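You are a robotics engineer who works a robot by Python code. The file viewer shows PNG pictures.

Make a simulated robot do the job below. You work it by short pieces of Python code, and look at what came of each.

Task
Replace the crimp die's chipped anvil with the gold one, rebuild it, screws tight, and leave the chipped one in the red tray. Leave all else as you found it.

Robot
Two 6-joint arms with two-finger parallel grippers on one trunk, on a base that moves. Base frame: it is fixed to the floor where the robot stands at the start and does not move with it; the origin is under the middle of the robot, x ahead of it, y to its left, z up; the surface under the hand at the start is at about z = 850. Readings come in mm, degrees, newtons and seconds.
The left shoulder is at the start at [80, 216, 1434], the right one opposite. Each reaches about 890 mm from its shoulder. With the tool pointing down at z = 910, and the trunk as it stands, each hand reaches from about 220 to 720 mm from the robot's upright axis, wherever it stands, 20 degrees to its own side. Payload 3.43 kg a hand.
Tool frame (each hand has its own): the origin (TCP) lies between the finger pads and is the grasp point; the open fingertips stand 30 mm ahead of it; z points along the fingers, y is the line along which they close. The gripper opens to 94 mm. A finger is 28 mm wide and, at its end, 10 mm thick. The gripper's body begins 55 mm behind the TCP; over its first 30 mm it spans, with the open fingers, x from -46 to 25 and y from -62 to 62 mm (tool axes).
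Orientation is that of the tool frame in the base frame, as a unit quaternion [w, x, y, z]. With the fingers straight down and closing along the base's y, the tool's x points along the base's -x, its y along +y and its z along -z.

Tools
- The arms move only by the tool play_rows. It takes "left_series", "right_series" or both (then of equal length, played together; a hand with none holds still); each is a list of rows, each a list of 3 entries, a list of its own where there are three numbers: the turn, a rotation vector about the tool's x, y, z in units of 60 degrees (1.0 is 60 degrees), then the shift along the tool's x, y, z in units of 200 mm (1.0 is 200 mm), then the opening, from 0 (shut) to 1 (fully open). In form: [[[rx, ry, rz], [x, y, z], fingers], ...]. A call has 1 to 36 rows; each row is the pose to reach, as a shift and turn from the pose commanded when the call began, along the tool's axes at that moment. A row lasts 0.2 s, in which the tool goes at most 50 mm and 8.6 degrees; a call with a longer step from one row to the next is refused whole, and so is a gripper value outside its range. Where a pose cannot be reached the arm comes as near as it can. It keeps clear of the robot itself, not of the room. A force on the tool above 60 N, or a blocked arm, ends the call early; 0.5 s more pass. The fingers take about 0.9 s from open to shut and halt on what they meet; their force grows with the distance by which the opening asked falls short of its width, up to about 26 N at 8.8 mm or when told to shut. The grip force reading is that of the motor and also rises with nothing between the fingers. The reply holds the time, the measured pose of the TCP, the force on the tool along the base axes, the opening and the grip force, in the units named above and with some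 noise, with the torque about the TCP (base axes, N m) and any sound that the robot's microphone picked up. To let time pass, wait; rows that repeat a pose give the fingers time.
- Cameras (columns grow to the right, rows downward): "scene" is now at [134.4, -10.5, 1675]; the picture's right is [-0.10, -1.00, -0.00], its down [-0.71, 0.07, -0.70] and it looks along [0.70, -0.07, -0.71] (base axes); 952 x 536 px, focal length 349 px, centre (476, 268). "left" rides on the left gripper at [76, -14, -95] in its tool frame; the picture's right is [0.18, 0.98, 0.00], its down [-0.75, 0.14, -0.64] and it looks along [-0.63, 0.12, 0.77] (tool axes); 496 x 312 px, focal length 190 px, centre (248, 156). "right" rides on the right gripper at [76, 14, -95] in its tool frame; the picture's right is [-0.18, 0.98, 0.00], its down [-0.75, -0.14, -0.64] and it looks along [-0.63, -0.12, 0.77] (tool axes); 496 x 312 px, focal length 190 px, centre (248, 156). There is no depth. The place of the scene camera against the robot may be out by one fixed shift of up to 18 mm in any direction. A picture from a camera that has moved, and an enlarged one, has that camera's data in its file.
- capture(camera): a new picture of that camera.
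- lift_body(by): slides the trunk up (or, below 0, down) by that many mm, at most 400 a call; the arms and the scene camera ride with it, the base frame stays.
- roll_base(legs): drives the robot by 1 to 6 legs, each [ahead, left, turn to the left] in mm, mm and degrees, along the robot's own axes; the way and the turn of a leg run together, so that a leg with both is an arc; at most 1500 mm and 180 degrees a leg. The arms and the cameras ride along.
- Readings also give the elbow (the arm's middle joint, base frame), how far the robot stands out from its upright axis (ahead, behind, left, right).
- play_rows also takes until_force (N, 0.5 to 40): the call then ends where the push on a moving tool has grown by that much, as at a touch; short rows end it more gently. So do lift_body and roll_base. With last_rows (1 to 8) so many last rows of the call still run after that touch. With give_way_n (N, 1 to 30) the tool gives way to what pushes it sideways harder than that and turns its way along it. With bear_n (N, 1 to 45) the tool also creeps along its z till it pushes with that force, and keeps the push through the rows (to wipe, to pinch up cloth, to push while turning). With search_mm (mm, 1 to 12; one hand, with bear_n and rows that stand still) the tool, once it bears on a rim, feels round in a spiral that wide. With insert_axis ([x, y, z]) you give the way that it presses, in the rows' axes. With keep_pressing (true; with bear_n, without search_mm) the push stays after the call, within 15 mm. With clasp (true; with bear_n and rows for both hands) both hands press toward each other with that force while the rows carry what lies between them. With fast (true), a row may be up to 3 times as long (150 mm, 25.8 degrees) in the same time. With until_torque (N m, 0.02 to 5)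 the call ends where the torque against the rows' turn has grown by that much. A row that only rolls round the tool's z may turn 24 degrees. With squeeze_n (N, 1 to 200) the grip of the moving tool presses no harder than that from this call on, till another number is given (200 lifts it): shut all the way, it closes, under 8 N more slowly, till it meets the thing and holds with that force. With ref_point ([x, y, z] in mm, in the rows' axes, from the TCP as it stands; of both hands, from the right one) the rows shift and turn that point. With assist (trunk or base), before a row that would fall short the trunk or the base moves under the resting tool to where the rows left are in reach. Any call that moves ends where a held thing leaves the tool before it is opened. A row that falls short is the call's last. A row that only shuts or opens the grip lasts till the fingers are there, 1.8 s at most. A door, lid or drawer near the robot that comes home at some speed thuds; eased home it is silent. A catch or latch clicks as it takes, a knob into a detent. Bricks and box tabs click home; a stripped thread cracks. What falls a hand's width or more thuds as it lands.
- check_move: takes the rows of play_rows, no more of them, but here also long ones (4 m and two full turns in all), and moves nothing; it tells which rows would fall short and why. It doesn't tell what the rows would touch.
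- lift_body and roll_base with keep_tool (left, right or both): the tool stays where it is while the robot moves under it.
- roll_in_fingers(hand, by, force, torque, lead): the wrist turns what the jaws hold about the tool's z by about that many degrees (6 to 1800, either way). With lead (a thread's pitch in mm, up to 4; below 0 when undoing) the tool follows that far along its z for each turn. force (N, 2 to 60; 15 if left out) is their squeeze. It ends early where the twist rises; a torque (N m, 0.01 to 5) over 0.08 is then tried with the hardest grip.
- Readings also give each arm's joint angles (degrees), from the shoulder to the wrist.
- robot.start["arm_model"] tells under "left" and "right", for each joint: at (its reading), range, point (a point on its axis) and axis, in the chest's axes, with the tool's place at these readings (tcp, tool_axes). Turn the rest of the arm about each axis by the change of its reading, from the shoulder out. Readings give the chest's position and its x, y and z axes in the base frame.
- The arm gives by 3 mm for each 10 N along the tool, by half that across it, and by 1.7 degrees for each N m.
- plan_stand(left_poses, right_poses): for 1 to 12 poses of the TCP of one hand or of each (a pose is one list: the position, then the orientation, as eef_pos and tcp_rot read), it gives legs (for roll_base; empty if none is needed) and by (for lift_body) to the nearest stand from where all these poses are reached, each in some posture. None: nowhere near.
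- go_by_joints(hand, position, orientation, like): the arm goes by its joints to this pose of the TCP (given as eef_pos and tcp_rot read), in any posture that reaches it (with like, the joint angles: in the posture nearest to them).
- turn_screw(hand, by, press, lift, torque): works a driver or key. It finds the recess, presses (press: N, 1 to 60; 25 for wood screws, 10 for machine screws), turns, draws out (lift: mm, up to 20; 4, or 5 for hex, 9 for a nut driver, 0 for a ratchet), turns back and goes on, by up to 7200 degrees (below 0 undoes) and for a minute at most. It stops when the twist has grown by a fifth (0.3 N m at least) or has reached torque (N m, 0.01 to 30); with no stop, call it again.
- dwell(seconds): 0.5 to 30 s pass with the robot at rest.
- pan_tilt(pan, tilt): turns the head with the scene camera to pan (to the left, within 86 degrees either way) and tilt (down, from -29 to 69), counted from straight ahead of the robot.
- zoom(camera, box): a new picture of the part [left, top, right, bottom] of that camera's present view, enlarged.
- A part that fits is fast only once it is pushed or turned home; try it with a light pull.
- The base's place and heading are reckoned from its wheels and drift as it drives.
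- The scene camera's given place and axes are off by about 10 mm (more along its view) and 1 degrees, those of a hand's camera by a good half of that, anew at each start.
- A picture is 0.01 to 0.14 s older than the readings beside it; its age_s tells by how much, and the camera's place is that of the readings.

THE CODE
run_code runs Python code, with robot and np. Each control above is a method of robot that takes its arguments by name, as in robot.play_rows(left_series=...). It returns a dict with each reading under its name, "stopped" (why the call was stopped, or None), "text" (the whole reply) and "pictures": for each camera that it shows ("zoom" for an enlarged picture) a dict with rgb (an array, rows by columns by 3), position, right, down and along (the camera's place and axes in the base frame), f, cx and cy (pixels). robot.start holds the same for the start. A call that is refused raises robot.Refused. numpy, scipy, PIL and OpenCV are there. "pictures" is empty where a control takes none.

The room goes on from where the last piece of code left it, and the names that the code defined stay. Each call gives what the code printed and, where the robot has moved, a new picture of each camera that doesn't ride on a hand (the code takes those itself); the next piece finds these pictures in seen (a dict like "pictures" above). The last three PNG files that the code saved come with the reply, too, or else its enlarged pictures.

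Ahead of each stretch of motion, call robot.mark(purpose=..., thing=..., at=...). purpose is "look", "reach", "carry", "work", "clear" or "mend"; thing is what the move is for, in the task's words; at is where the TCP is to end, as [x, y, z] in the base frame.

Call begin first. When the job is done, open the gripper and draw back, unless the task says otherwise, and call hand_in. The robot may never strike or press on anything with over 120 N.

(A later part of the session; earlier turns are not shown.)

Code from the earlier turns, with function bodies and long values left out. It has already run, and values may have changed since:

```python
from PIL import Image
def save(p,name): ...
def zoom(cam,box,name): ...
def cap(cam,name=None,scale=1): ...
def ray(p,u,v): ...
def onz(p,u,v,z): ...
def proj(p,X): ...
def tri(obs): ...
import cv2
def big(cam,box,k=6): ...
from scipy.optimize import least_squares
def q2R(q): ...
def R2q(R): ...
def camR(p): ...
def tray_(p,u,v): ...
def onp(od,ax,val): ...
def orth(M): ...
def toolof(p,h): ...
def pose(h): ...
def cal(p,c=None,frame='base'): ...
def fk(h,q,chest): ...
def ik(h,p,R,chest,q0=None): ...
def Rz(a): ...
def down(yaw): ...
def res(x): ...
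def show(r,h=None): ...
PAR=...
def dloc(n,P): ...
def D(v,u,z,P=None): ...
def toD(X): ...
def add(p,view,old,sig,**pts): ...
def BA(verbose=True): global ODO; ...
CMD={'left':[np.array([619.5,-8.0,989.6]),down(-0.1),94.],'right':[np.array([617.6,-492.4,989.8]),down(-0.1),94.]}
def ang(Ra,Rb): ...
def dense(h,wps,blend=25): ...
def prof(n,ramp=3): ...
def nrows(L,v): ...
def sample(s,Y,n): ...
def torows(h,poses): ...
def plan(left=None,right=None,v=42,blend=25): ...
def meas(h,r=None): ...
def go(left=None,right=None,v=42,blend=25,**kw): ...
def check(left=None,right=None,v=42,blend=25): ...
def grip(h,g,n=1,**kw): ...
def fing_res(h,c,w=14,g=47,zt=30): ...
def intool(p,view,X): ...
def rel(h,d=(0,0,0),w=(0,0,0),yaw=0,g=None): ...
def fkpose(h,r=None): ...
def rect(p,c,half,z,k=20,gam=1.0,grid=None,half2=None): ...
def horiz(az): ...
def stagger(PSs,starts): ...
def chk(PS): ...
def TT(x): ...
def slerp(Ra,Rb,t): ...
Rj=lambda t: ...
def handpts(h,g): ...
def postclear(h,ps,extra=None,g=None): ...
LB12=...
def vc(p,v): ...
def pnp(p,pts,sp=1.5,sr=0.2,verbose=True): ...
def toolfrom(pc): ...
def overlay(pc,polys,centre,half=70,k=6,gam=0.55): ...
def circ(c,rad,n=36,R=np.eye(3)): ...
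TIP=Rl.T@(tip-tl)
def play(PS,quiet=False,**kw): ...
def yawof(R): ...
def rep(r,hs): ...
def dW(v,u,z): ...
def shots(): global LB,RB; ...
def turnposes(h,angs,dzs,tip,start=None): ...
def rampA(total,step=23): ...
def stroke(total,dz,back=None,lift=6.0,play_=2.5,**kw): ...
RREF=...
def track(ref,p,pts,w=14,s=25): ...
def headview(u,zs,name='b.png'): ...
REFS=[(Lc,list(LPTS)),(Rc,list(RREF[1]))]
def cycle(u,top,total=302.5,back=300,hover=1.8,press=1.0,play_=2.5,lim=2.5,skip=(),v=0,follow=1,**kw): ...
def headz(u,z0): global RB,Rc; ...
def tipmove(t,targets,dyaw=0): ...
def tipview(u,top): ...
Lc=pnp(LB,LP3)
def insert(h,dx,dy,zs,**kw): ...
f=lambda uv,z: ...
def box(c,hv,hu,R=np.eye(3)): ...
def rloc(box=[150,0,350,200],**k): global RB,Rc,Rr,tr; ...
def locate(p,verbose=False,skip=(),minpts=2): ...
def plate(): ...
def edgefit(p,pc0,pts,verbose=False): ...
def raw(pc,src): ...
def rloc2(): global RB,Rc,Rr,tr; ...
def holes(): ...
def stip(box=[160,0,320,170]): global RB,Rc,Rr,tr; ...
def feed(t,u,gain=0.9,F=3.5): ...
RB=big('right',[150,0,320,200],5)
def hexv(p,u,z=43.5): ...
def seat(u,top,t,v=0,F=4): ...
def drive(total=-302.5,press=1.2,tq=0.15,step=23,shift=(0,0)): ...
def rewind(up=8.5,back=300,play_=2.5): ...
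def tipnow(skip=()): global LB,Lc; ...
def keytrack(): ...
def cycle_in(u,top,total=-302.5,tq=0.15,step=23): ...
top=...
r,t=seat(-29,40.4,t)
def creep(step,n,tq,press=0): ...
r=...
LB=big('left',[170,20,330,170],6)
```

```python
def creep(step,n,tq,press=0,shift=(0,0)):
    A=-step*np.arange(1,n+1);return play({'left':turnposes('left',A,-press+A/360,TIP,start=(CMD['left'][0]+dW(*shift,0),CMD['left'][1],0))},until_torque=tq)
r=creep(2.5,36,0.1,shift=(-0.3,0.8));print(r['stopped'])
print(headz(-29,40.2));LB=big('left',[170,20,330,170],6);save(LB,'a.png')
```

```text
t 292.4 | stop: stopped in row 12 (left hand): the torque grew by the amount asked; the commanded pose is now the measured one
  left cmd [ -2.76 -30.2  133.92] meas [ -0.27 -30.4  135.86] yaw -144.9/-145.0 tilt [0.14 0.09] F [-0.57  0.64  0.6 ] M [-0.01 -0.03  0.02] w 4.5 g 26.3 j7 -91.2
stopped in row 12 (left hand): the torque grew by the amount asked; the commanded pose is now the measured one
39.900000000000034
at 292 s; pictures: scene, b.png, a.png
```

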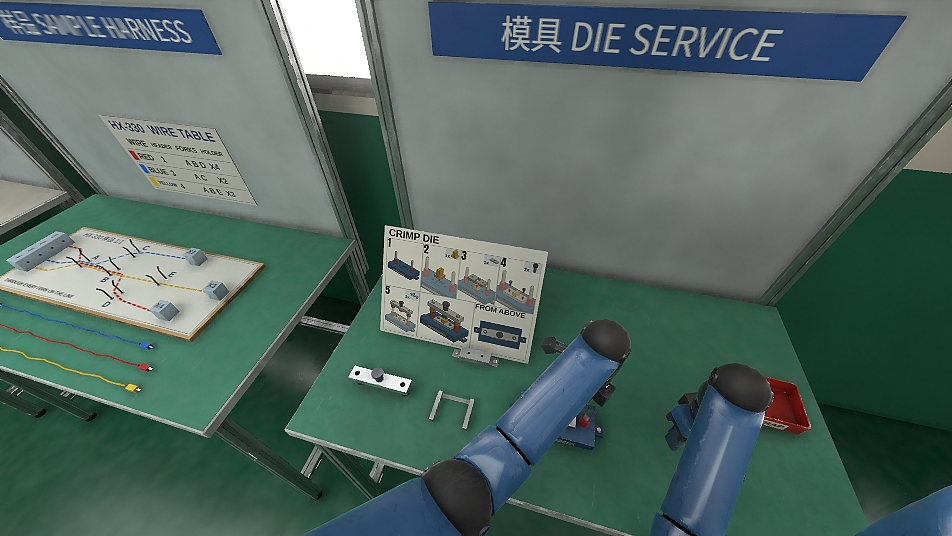

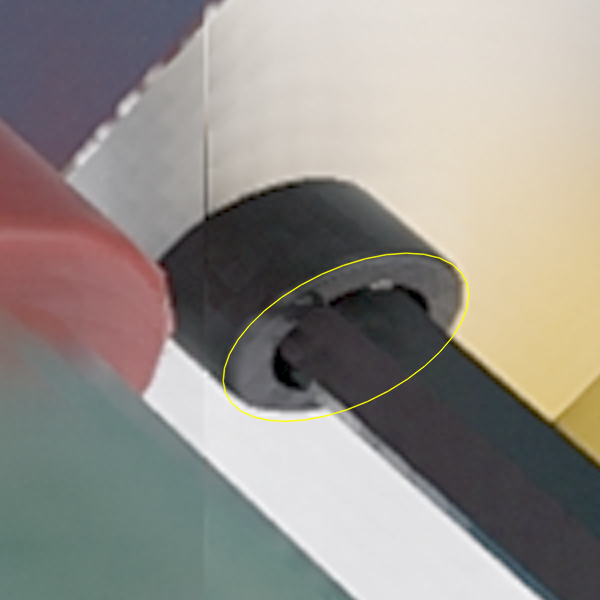

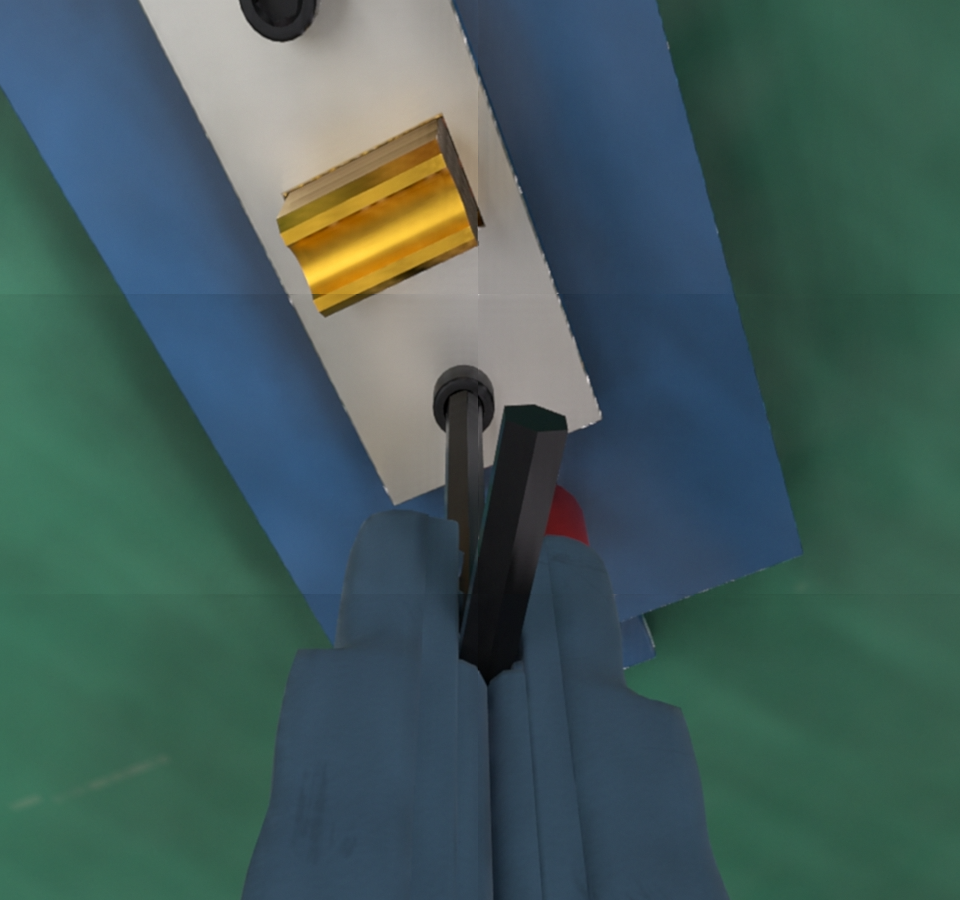

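```python
r=creep(0.8,10,0.35,press=1.2);print(r['stopped'])
LB=big('left',[170,20,330,170],6);save(LB,'a.png')
```

```text
t 294.9 | stop: 
  left cmd [ -2.87 -30.11 132.69] meas [  0.67 -30.02 135.34] yaw -152.9/-152.4 tilt [ 0.08 -0.15] F [-1.65 -1.28  3.2 ] M [-0.05  0.11  0.18] w 4.6 g 25.9 j7 -98.7
None
at 295 s; pictures: scene, a.png
```

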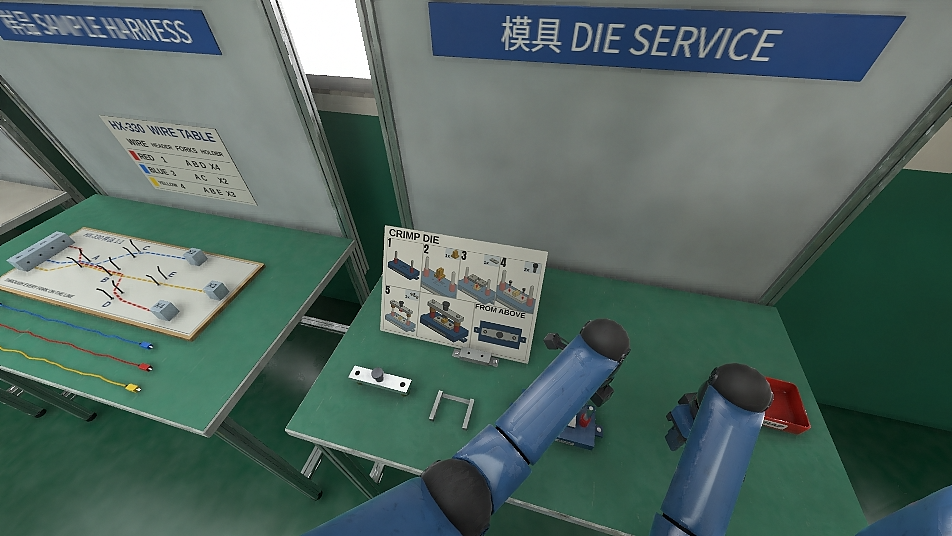

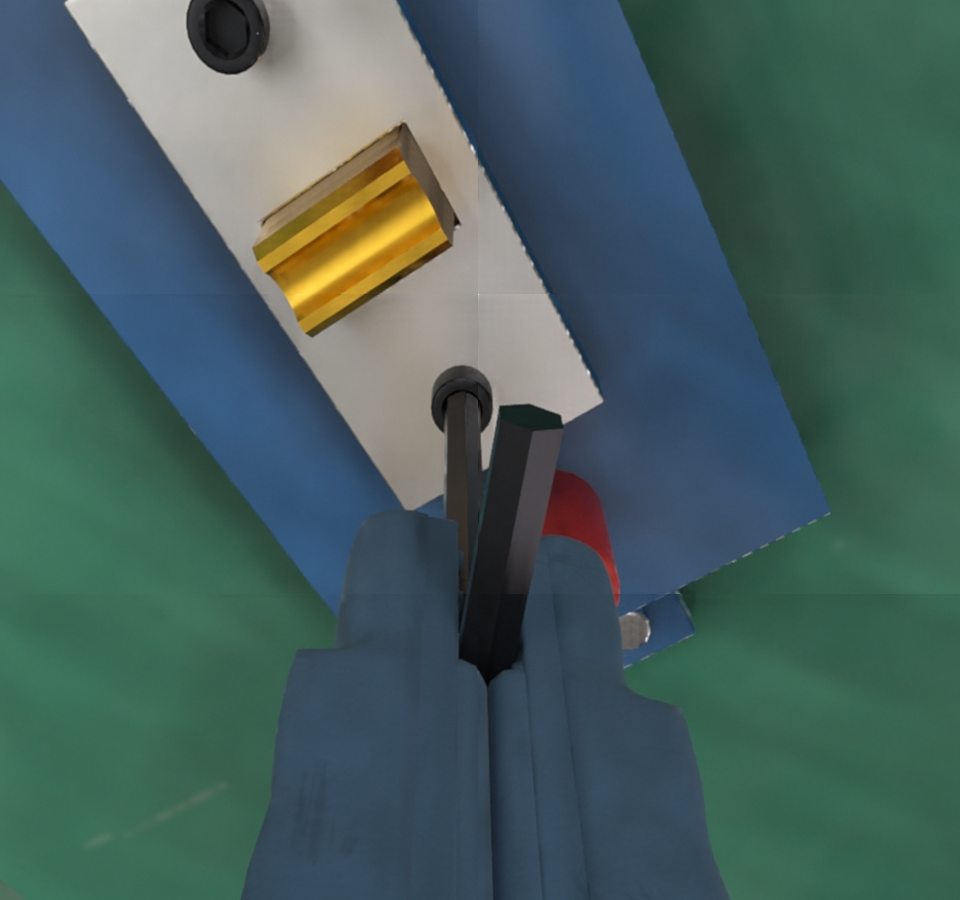

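```python
def keytwist():
    global LB
    LB=big('left',[170,20,330,170],6)
    A=cv2.cvtColor(LB['rgb'],cv2.COLOR_RGB2GRAY).astype(np.float32);G=LB['rgb'].astype(int)
    return LB['rgb'][340:560,400:620]
ims=[]
for i in range(3):
    r=creep(1.0,5,0.3,shift=(-0.4,-0.3) if i==0 else (0,0));ims.append(keytwist())
    if r['stopped'] or r['left_moment'][2]>0.42 or r['left_grip_width']>5.6: break
Image.fromarray(np.hstack(ims)).resize((440*len(ims),440)).save('a.png')
```

```text
t 296.0 | stop: 
  left cmd [ -3.34 -30.35 132.68] meas [ -0.45 -30.1  136.2 ] yaw -157.9/-157.4 tilt [ 0.42 -0.1 ] F [0.69 0.16 3.4 ] M [ 0.07 -0.11  0.21] w 4.6 g 26.1 j7 -103.5
t 297.3 | stop: 
  left cmd [ -3.4  -30.29 132.67] meas [ -0.61 -29.89 136.4 ] yaw -162.9/-162.1 tilt [ 0.53 -0.09] F [0.61 1.2  2.5 ] M [ 0.03 -0.05  0.23] w 4.6 g 25.8 j7 -108.3
t 298.5 | stop: 
  left cmd [ -3.45 -30.21 132.65] meas [ -0.88 -29.38 135.81] yaw -167.9/-167.2 tilt [ 0.54 -0.3 ] F [ 0.69 -1.23  1.8 ] M [-0.1  -0.05  0.28] w 4.6 g 25.5 j7 -113.4
at 298 s; pictures: scene, a.png
```

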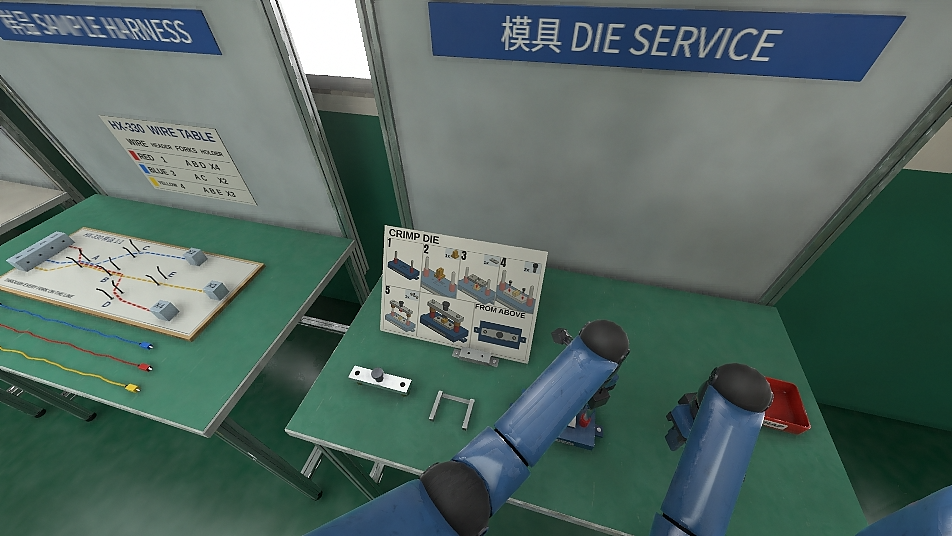

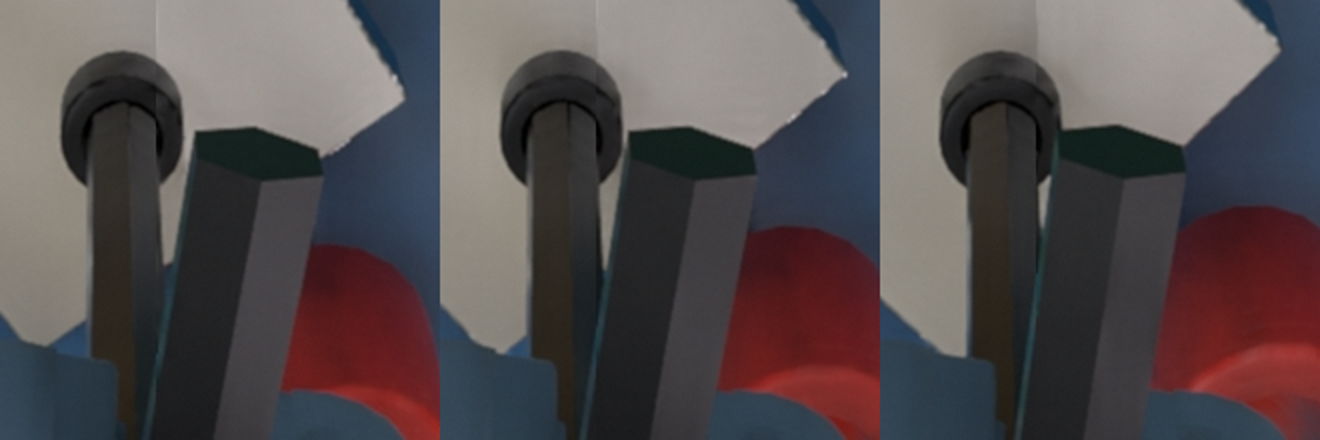

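```python
ims=[]
for i,n in enumerate((8,5,4,4)):
    r=creep(1.8,n,0.2,press=0.6 if i==0 else 0);ims.append(keytwist())
    if r['stopped'] or r['left_moment'][2]>0.45 or r['left_grip_width']>5.5 or r['left_moment'][2]<0.2: break
Image.fromarray(np.hstack(ims)).resize((330*len(ims),330)).save('a.png');print(headz(-29,40))
```

```text
t 300.8 | stop: 
  left cmd [ -3.57 -29.98 132.01] meas [ -1.35 -29.52 136.4 ] yaw 177.7/178.7 tilt [ 0.41 -0.06] F [-0.38  0.71  5.  ] M [-0.21 -0.11  0.37] w 5.8 g 25.8 j7 -127.5
39.900000000000034
at 301 s; pictures: scene, a.png, b.png
```

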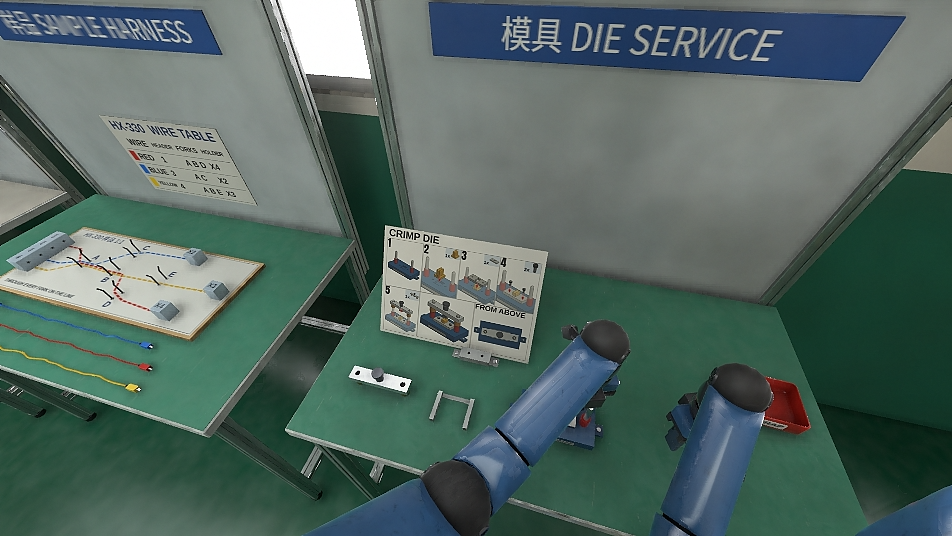

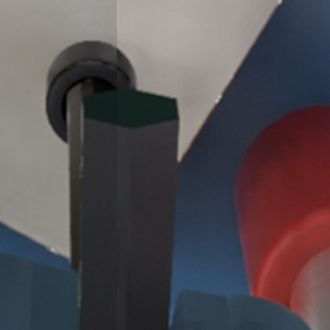

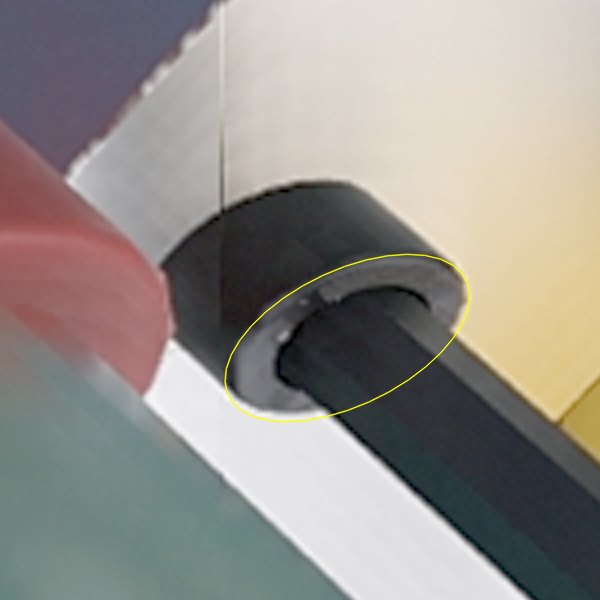

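```python
r=play({'left':turnposes('left',[3,6,9,10.5],[0,0.5,1,1.5],TIP)})
keytwist();save(LB,'a.png');print(headz(-29,40))
```

```text
t 301.8 | stop: 
  left cmd [ -3.49 -30.15 133.51] meas [ -0.77 -29.18 136.39] yaw -171.8/-171.6 tilt [-0.02 -0.15] F [-0.6  -0.12  1.9 ] M [-0.04  0.07  0.01] w 4.3 g 26.5 j7 -117.9
39.900000000000034
at 302 s; pictures: scene, a.png, b.png
```

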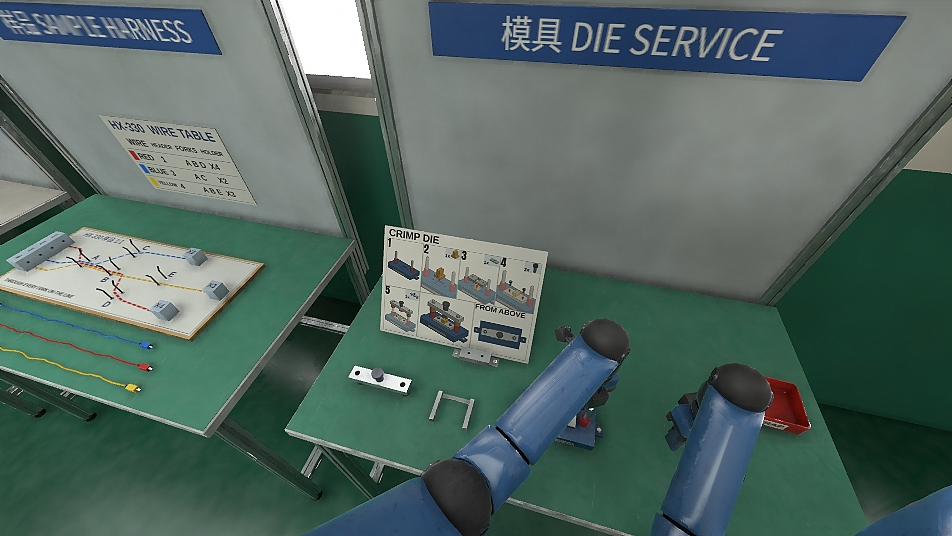

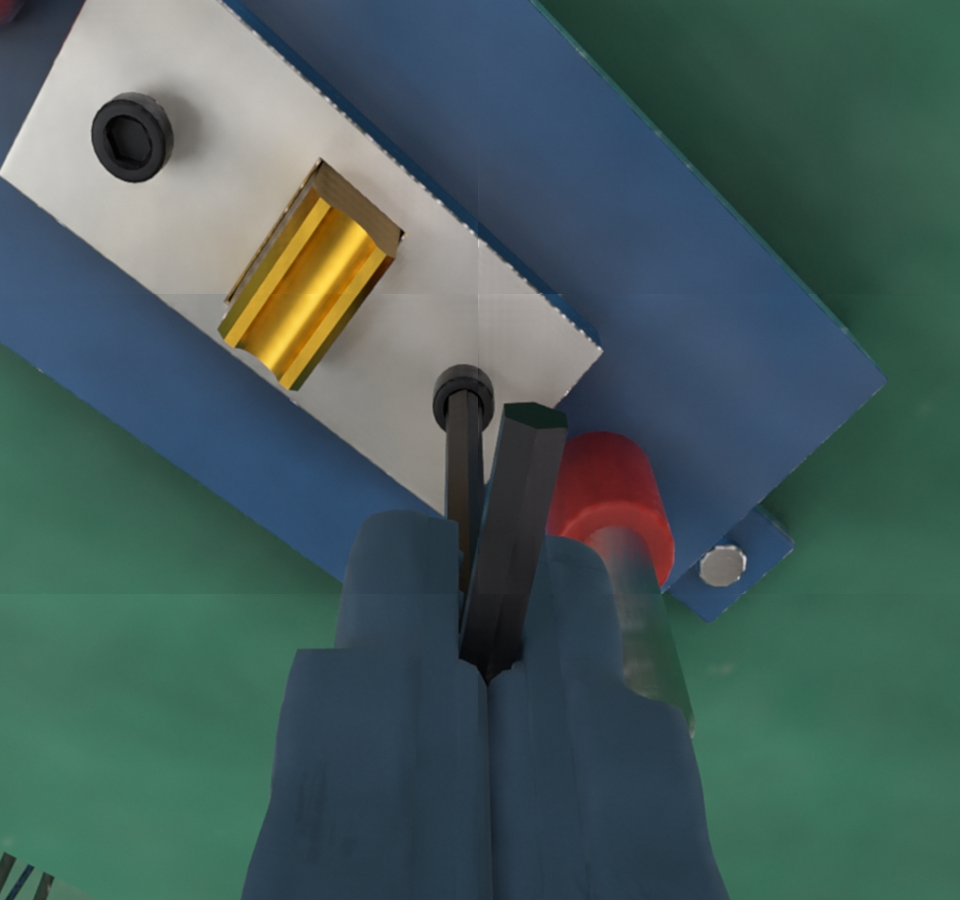

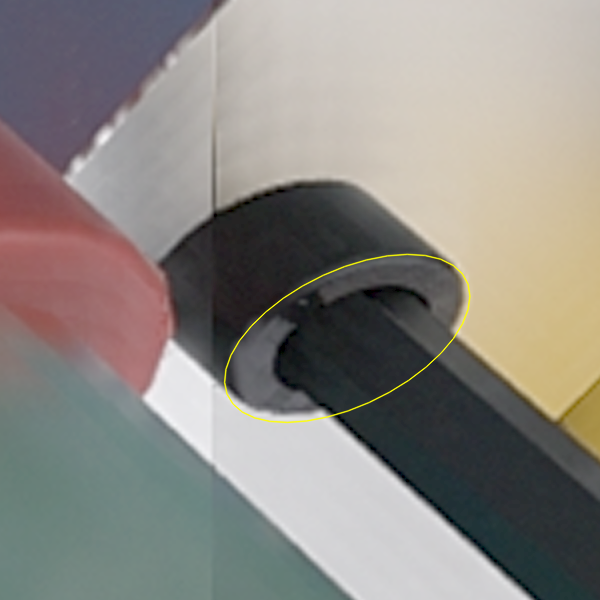

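```python
r=play({'left':turnposes('left',[-3,-24],[-1.5,-1.6],TIP)})
keytwist();save(LB,'a.png');print(headz(-29,40))
```

```text
t 302.8 | stop: 
  left cmd [ -3.63 -29.75 131.91] meas [ -0.83 -29.   135.93] yaw 164.2/164.9 tilt [ 0.49 -0.29] F [-3.11  1.37  5.7 ] M [-0.18 -0.14  0.4 ] w 8.1 g 26.1 j7 -141.4
40.000000000000036
at 303 s; pictures: scene, a.png, b.png
```

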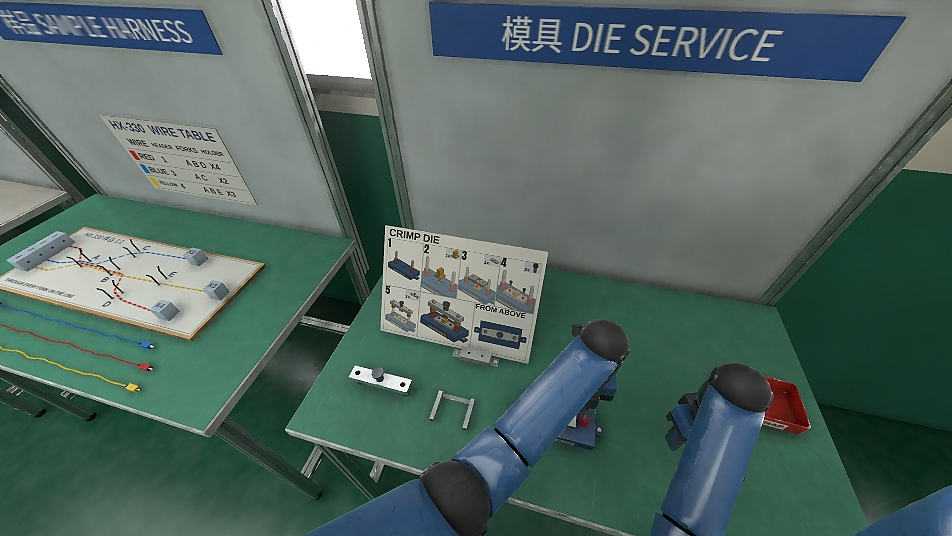

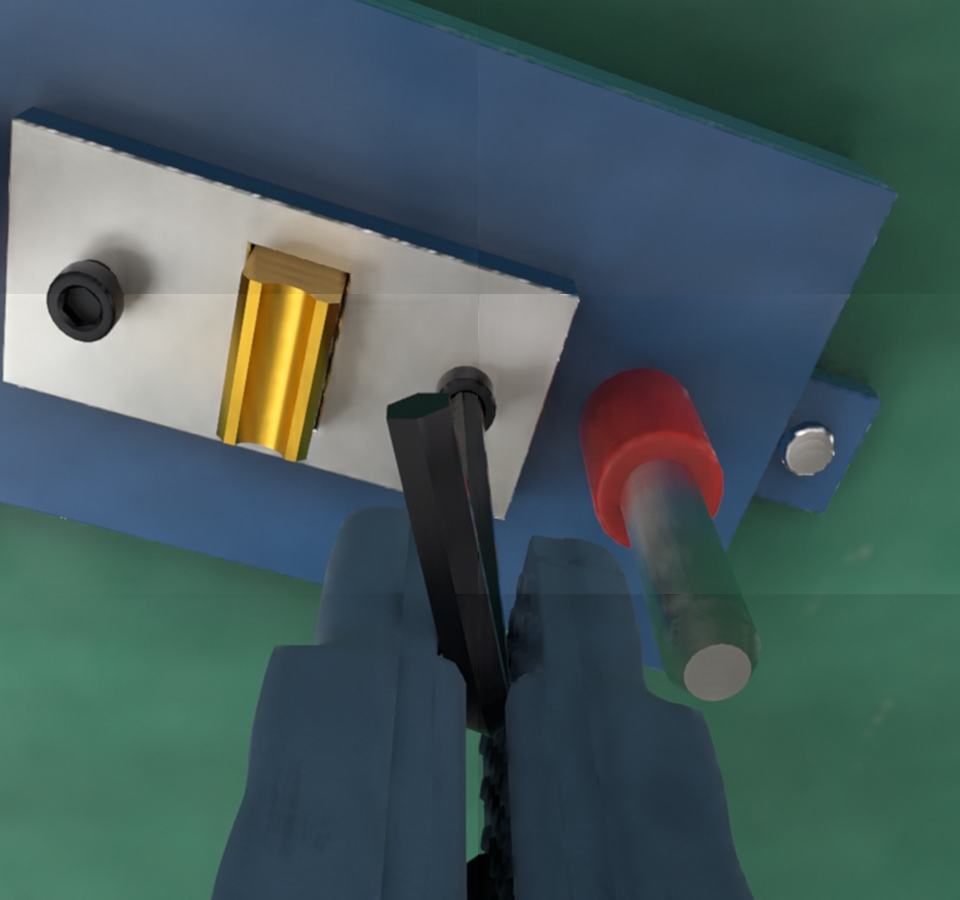

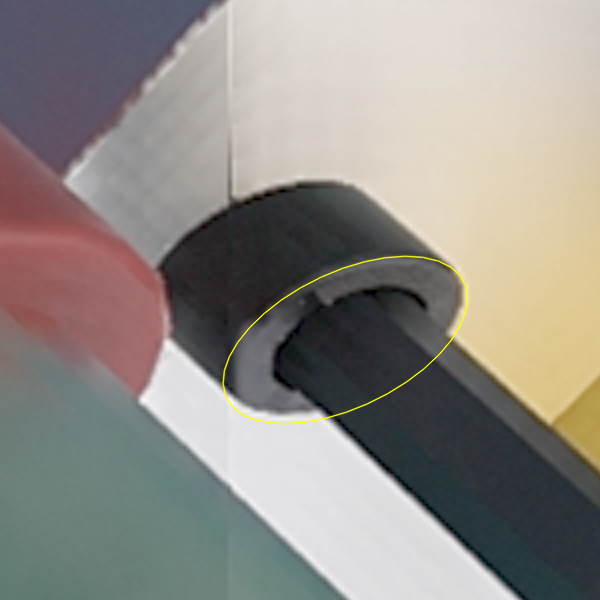

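```python
Lt=cal(LB,None,'tool')
e0=onp(ray(Lt,540,418),2,8.5);e1=onp(ray(Lt,418,407),2,8.5);e2=onp(ray(Lt,400+131/1.5,340+108/1.5),2,8.5);print(e0,e1,e2)
tw=np.degrees(np.arctan2(e1[1]-1.8,e1[0])-np.arctan2(e0[1],e0[0]));print('twist',tw,np.degrees(np.arctan2(e2[1]-0.65,e2[0])-np.arctan2(e0[1],e0[0])))
b=-tw+3
r=play({'left':turnposes('left',[b*0.3,b*0.6,b*0.85,b,b+0.3],[0,0.3,0.8,1.5,2],TIP)})
keytwist();save(LB,'a.png')
```

```text
[33.87  0.13  8.5 ] [32.97 -9.6   8.5 ] [33.58 -4.1   8.5 ]
twist -19.286571293938646 -8.277410321256784
t 304.0 | stop: 
  left cmd [ -3.5  -30.13 133.91] meas [ -1.19 -29.69 135.85] yaw -173.3/-173.0 tilt [ 0.07 -0.16] F [-0.13  0.06  1.3 ] M [-0.05  0.04  0.02] w 4.5 g 25.7 j7 -119.2
at 304 s; pictures: scene, a.png
```

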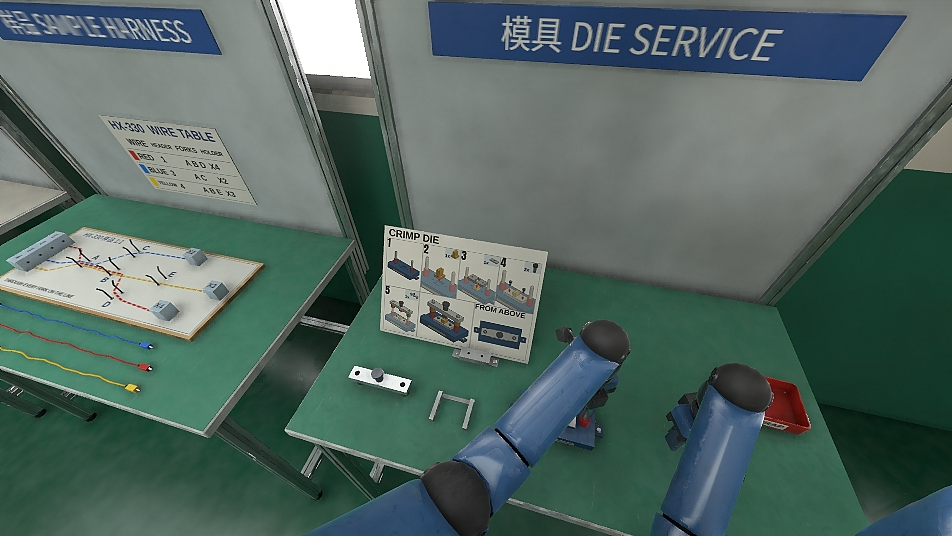

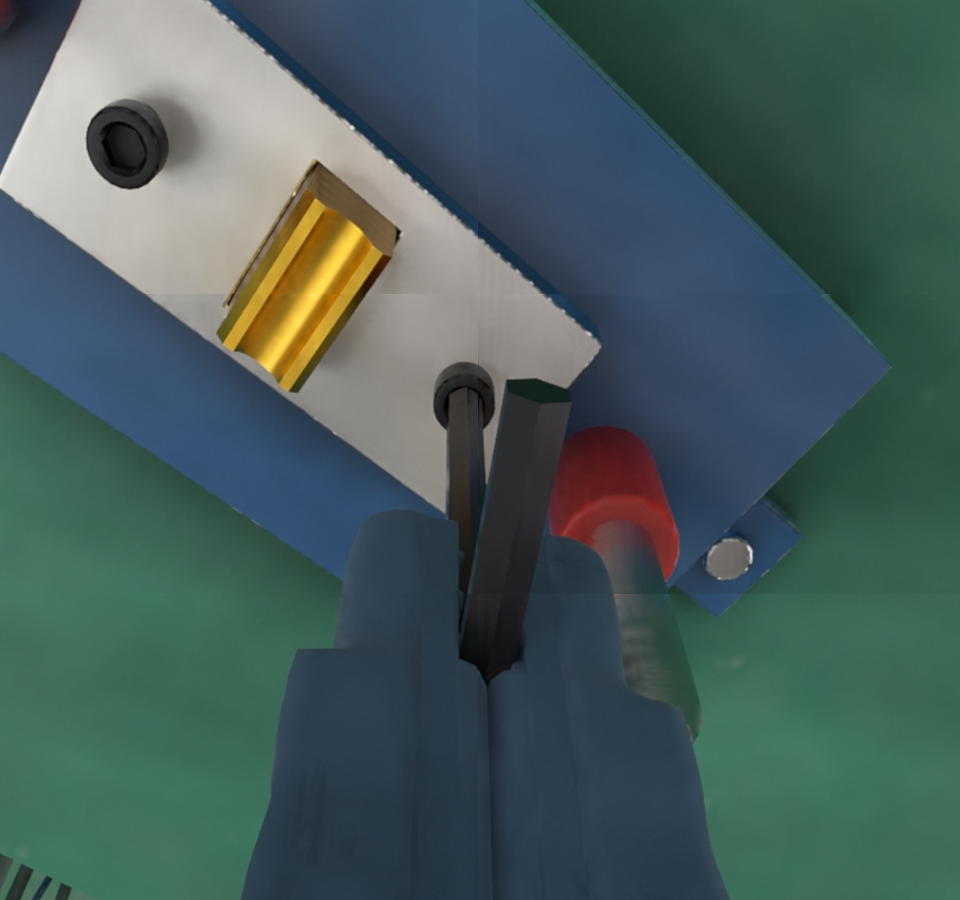

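```python
robot.mark(purpose='reach',thing='left screw',at=D(0,29,140).tolist())
tot=96.6-yawof(CMD['left'][1]);B=rampA(tot);n=len(B);print(tot,n)
A=[0,0]+list(B)+[tot];s=np.linspace(0,1,n)
U=[0,0]+list(58.5*(lambda x:x*x*(3-2*x))(np.clip((s-0.05)/0.8,0,1)))+[58.5]
Z=[6,15]+list(np.interp(s,[0,0.15,0.7,1],[22,27,27,15.5]))+[14]
ps=turnposes('left',A,Z,TIP);ps=[(p+dW(0.5,u,0),R,g) for (p,R,g),u in zip(ps,U)]
print([toD(p+R@TIP).round(0)[1:] for p,R,g in ps])
r=play({'left':ps},fast=True)
LB=big('left',[170,20,330,170],6);save(LB,'a.png');headz(29,44);save(RB,'c.png')
```

```text
269.8509287060614 13
[array([-30.,  40.]), array([-30.,  49.]), array([-30.,  56.]), array([-29.,  58.]), array([-26.,  61.]), array([-20.,  61.]), array([-13.,  61.]), array([-4., 61.]), array([ 5., 61.]), array([14., 61.]), array([21., 61.]), array([26., 59.]), array([29., 56.]), array([29., 52.]), array([29., 49.]), array([29., 48.])]
t 307.5 | stop: 
  left cmd [ -2.61  29.77 147.91] meas [ -0.39  31.26 149.56] yaw 96.6/97.0 tilt [ 0.17 -0.03] F [ 0.25 -0.65  0.3 ] M [-0.04 -0.01  0.01] w 4.4 g 25.9 j7 145.3
at 307 s; pictures: scene, a.png, b.png, c.png
```

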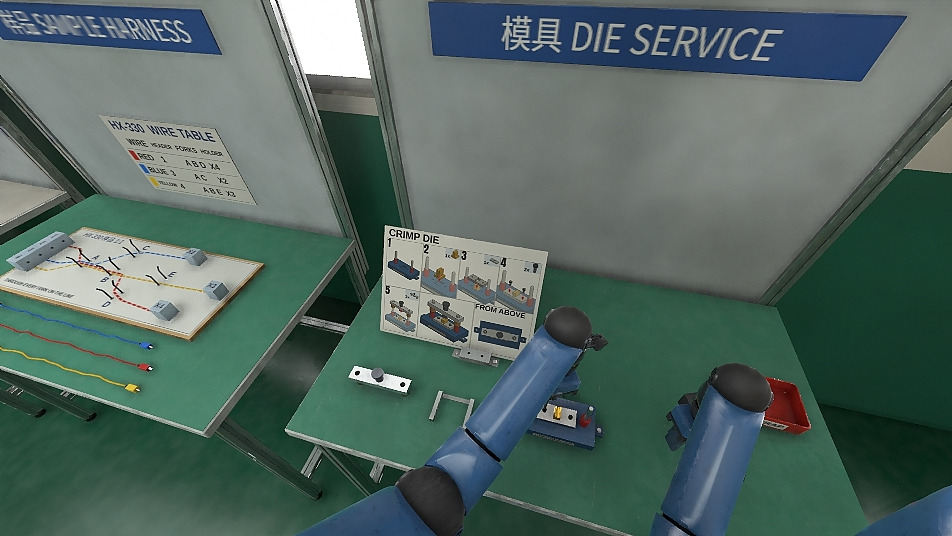

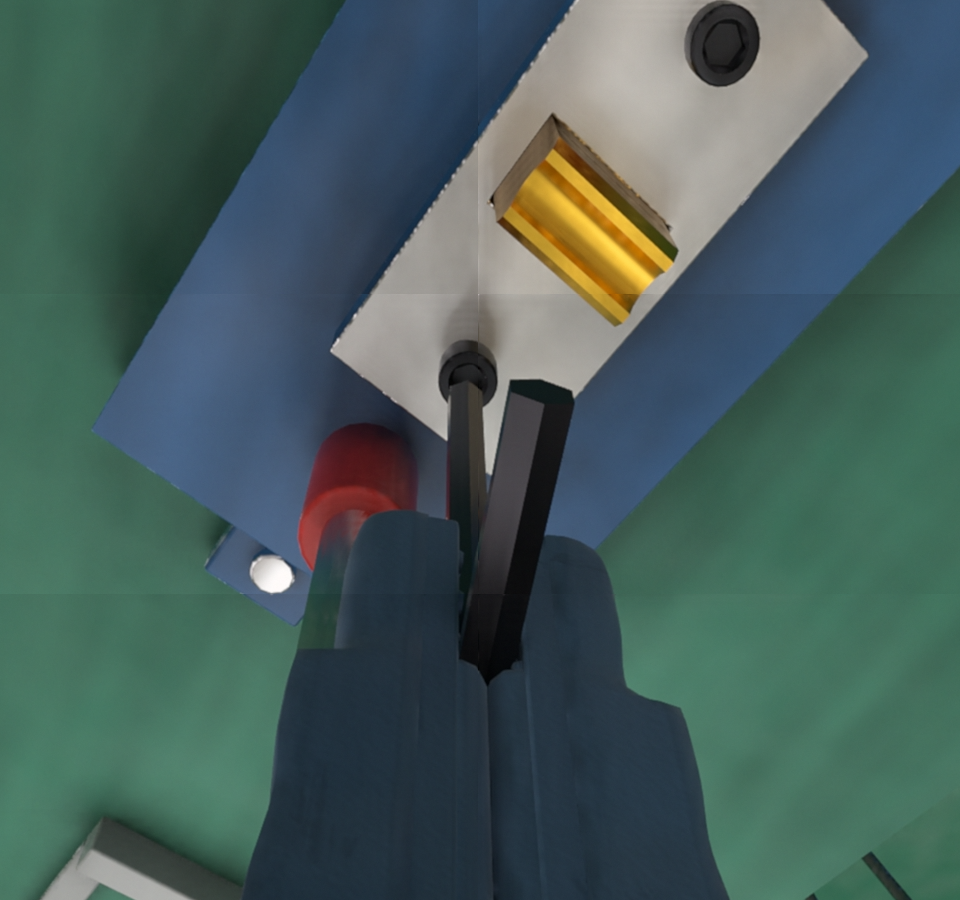

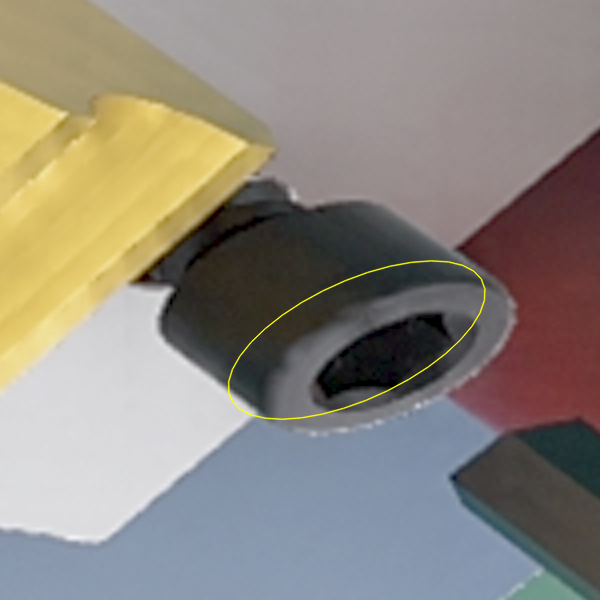

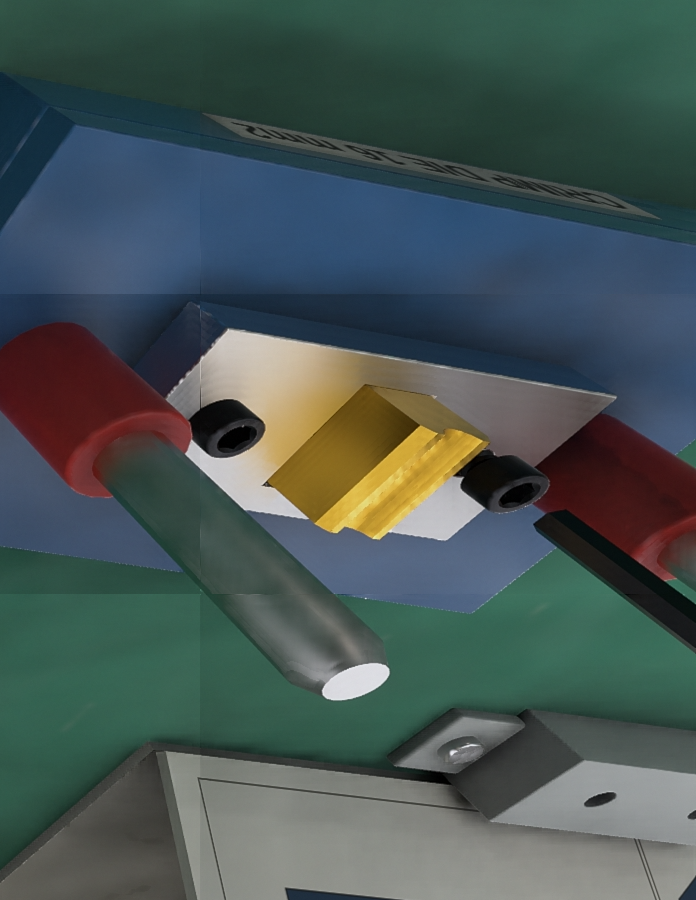

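```python
print(TIP, toD(CMD['left'][0]), yawof(CMD['left'][1]))
print(len(REFS))
```

```text
[  1.03  -0.02 100.22] [ -2.61  29.77 147.91] 96.60000000000002
12
at 307 s; pictures: none, as the robot has not moved
```

```python
pts=dict(base_blt=(92,430), bolt_L=(272,574), scr_R=(724,43), cl_blt=(331,350), cl_frt=(868,55))
Lc=pnp(LB,pts)
tl,Rl=toolfrom(Lc);print(toD(tl),toD(tl+Rl@TIP))
save(LB,'a.png')
RB=big('right',[380,80,496,230],6);Rc=pnp(RB,track(RREF[0],RB,RREF[1]),verbose=False)
save(RB,'c.png')
tipview(29,43.8)
print(PAR)
```

```text
pnp [-0.27  0.36 -1.39 -0.09  0.13  0.18] maxres 2.2
[ -0.91  30.74 151.03] [-0.23 29.61 50.81]
{'cx': np.float64(587.3681024041734), 'cy': np.float64(-228.25935079954974), 'yaw': np.float64(-21.219704094373547), 'z0': np.float64(850.1450499792414), 'BL': np.float64(84.89422540584566), 'BW': np.float64(44.76490326289464), 'BH': np.float64(24.06743622397919), 'CL': 41.9, 'CW': 18.85, 'CH': np.float64(34.01474252333981), 'TL': np.float64(76.03838608201036), 'TW': np.float64(15.963461558231513), 'T0': np.float64(76.23831474545392), 'T1': np.float64(92.21747416155863), 'PU': np.float64(60.07843810905425), 'PH': np.float64(102.06150438116947), 'SU': np.float64(28.950500948914545), 'SH': np.float64(39.801270891098916), 'KH': np.float64(121.0010235825182), 'bU': np.float64(97.17574914570659), 'bH': np.float64(9.922324584275241)}
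at 307 s; pictures: a.png, c.png, b.png
```

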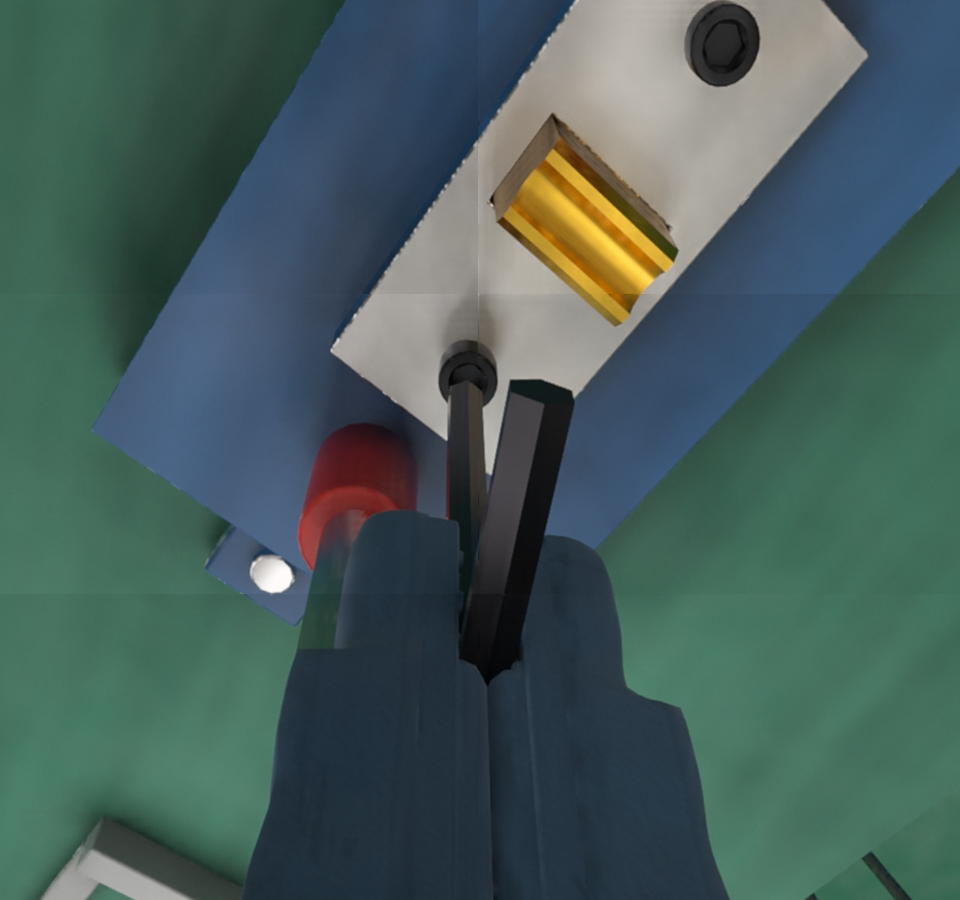

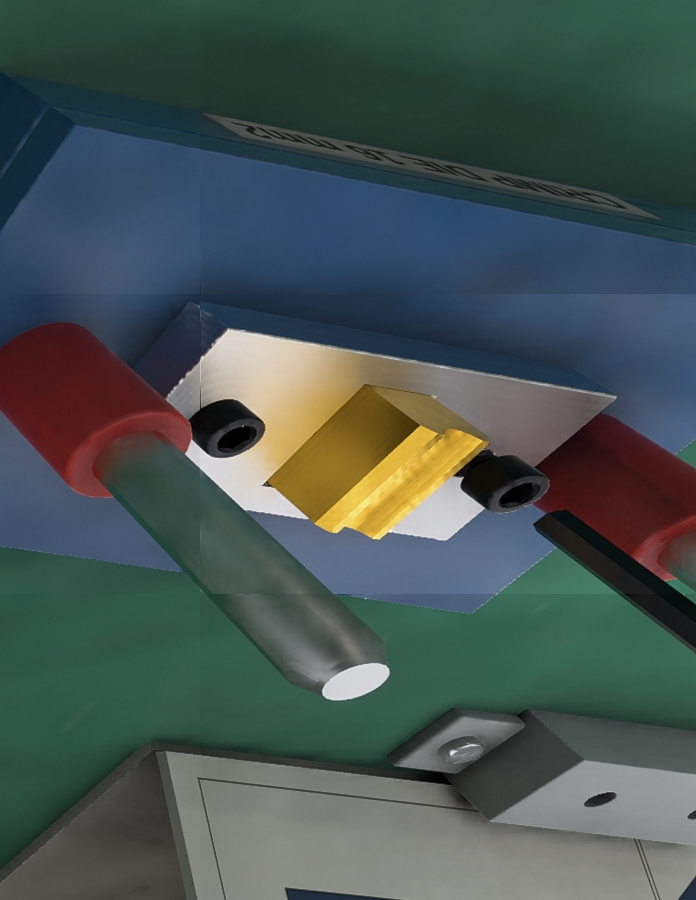

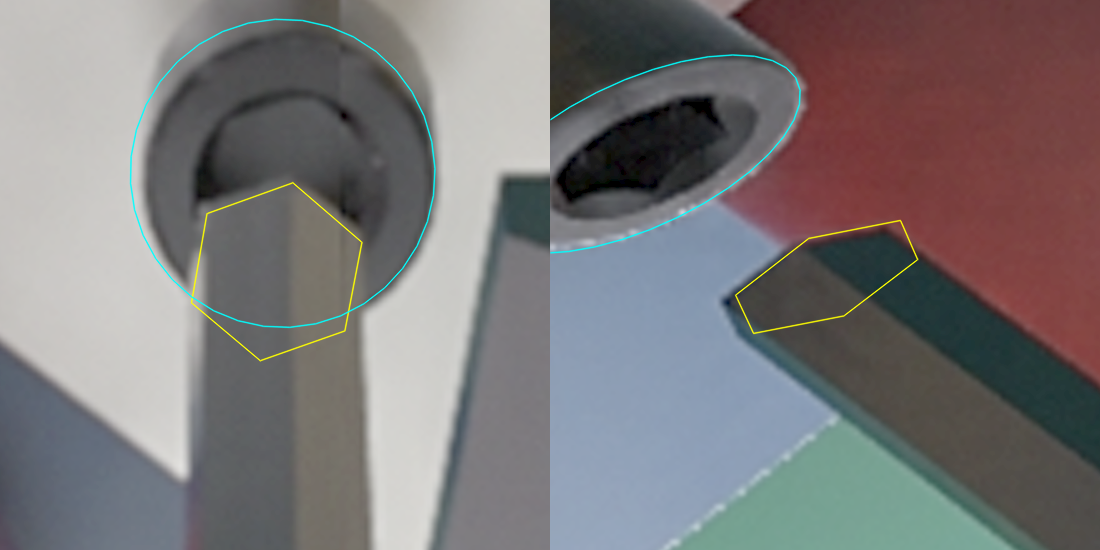

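```python
L0=Lc
Lc=edgefit(LB,L0,{k:pts[k] for k in ('base_blt','bolt_L','scr_R')})
tl,Rl=toolfrom(Lc);print(toD(tl),toD(tl+Rl@TIP))
tipview(29,43.8)
```

```text
[ -0.9   30.67 149.99] [-0.18 29.78 49.77]
at 307 s; pictures: b.png
```

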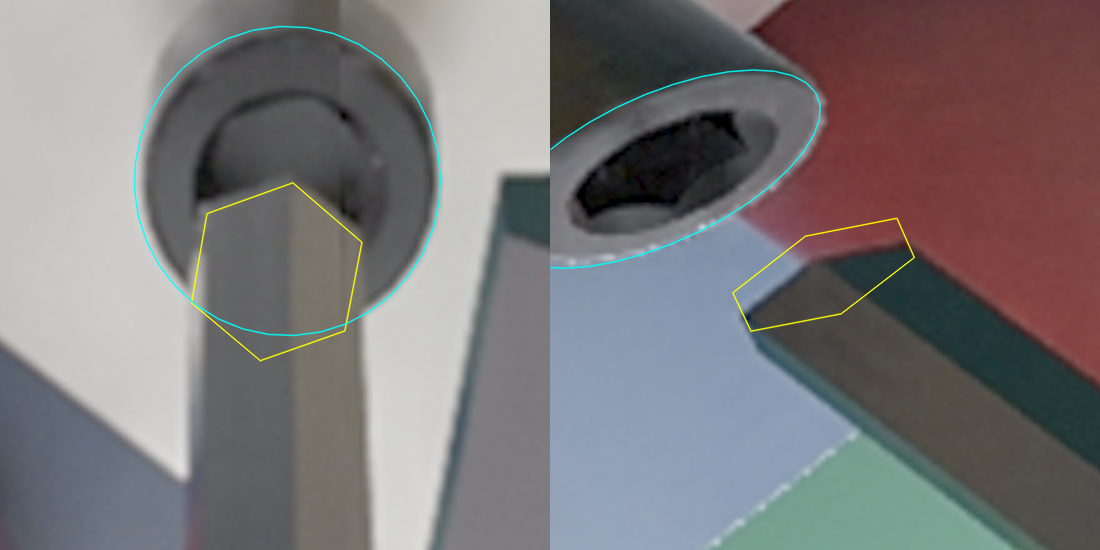

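```python
tip=tl+Rl@TIP
qL=proj(Lc,tip)+np.array([-1,-4])/5;qR=proj(Rc,tip)+np.array([10,25])/5
X=tri([(Lc,*qL),(Rc,*qR)]) if False else None
def tri2(a,qa,b,qb):
    f=lambda X:np.r_[proj(a,X)-qa,proj(b,X)-qb]
    s=least_squares(f,D(0,29,50));return s.x,s.fun
X,res=tri2(Lc,qL,Rc,qR);print(toD(X),res,Rl.T@(X-tl))
Xs,res=tri2(Lc,np.array([468.3,372.5]),Rc,proj(Rc,D(0,29,43.8)));print(toD(Xs),res,proj(Lc,D(0,29,43.8)))
```

```text
[ 0.16 29.39 50.86] [ 0.02  0.05 -0.04  0.02] [ 1.54 -0.14 99.13]
[ 0.29 27.98 44.3 ] [ 1.73  4.24 -3.51  2.13] [467.49 381.73]
at 307 s; pictures: none, as the robot has not moved
```

```python
REFS.append((Lc,list(pts)))
TIP=np.array([1.33,-0.07,99.8])
robot.mark(purpose='reach',thing='left clamp screw with hex key',at=list(D(0,29,140)))
r,t=seat(29,43.8,np.array([0.12,29.5,50.3]))
RB=big('right',[380,80,496,230],6);Rc=pnp(RB,track(RREF[0],RB,RREF[1]),verbose=False)
tipview(29,43.8)
```

```text
t 309.4 | stop: stopped in row 7 (left hand): the force on the tool changed by as much as was asked; the commanded pose now lies on the row's line, as far a
  left cmd [ -2.73  29.27 140.93] meas [ -0.86  29.9  141.83] yaw 96.6/96.9 tilt [-0.03  0.18] F [-0.93  1.57  0.  ] M [ 0.16  0.02 -0.03] w 4.4 g 25.8 j7 145.4
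seated tip [ 0.01 28.66 41.85] depth 2.0
at 309 s; pictures: scene, b.png
```

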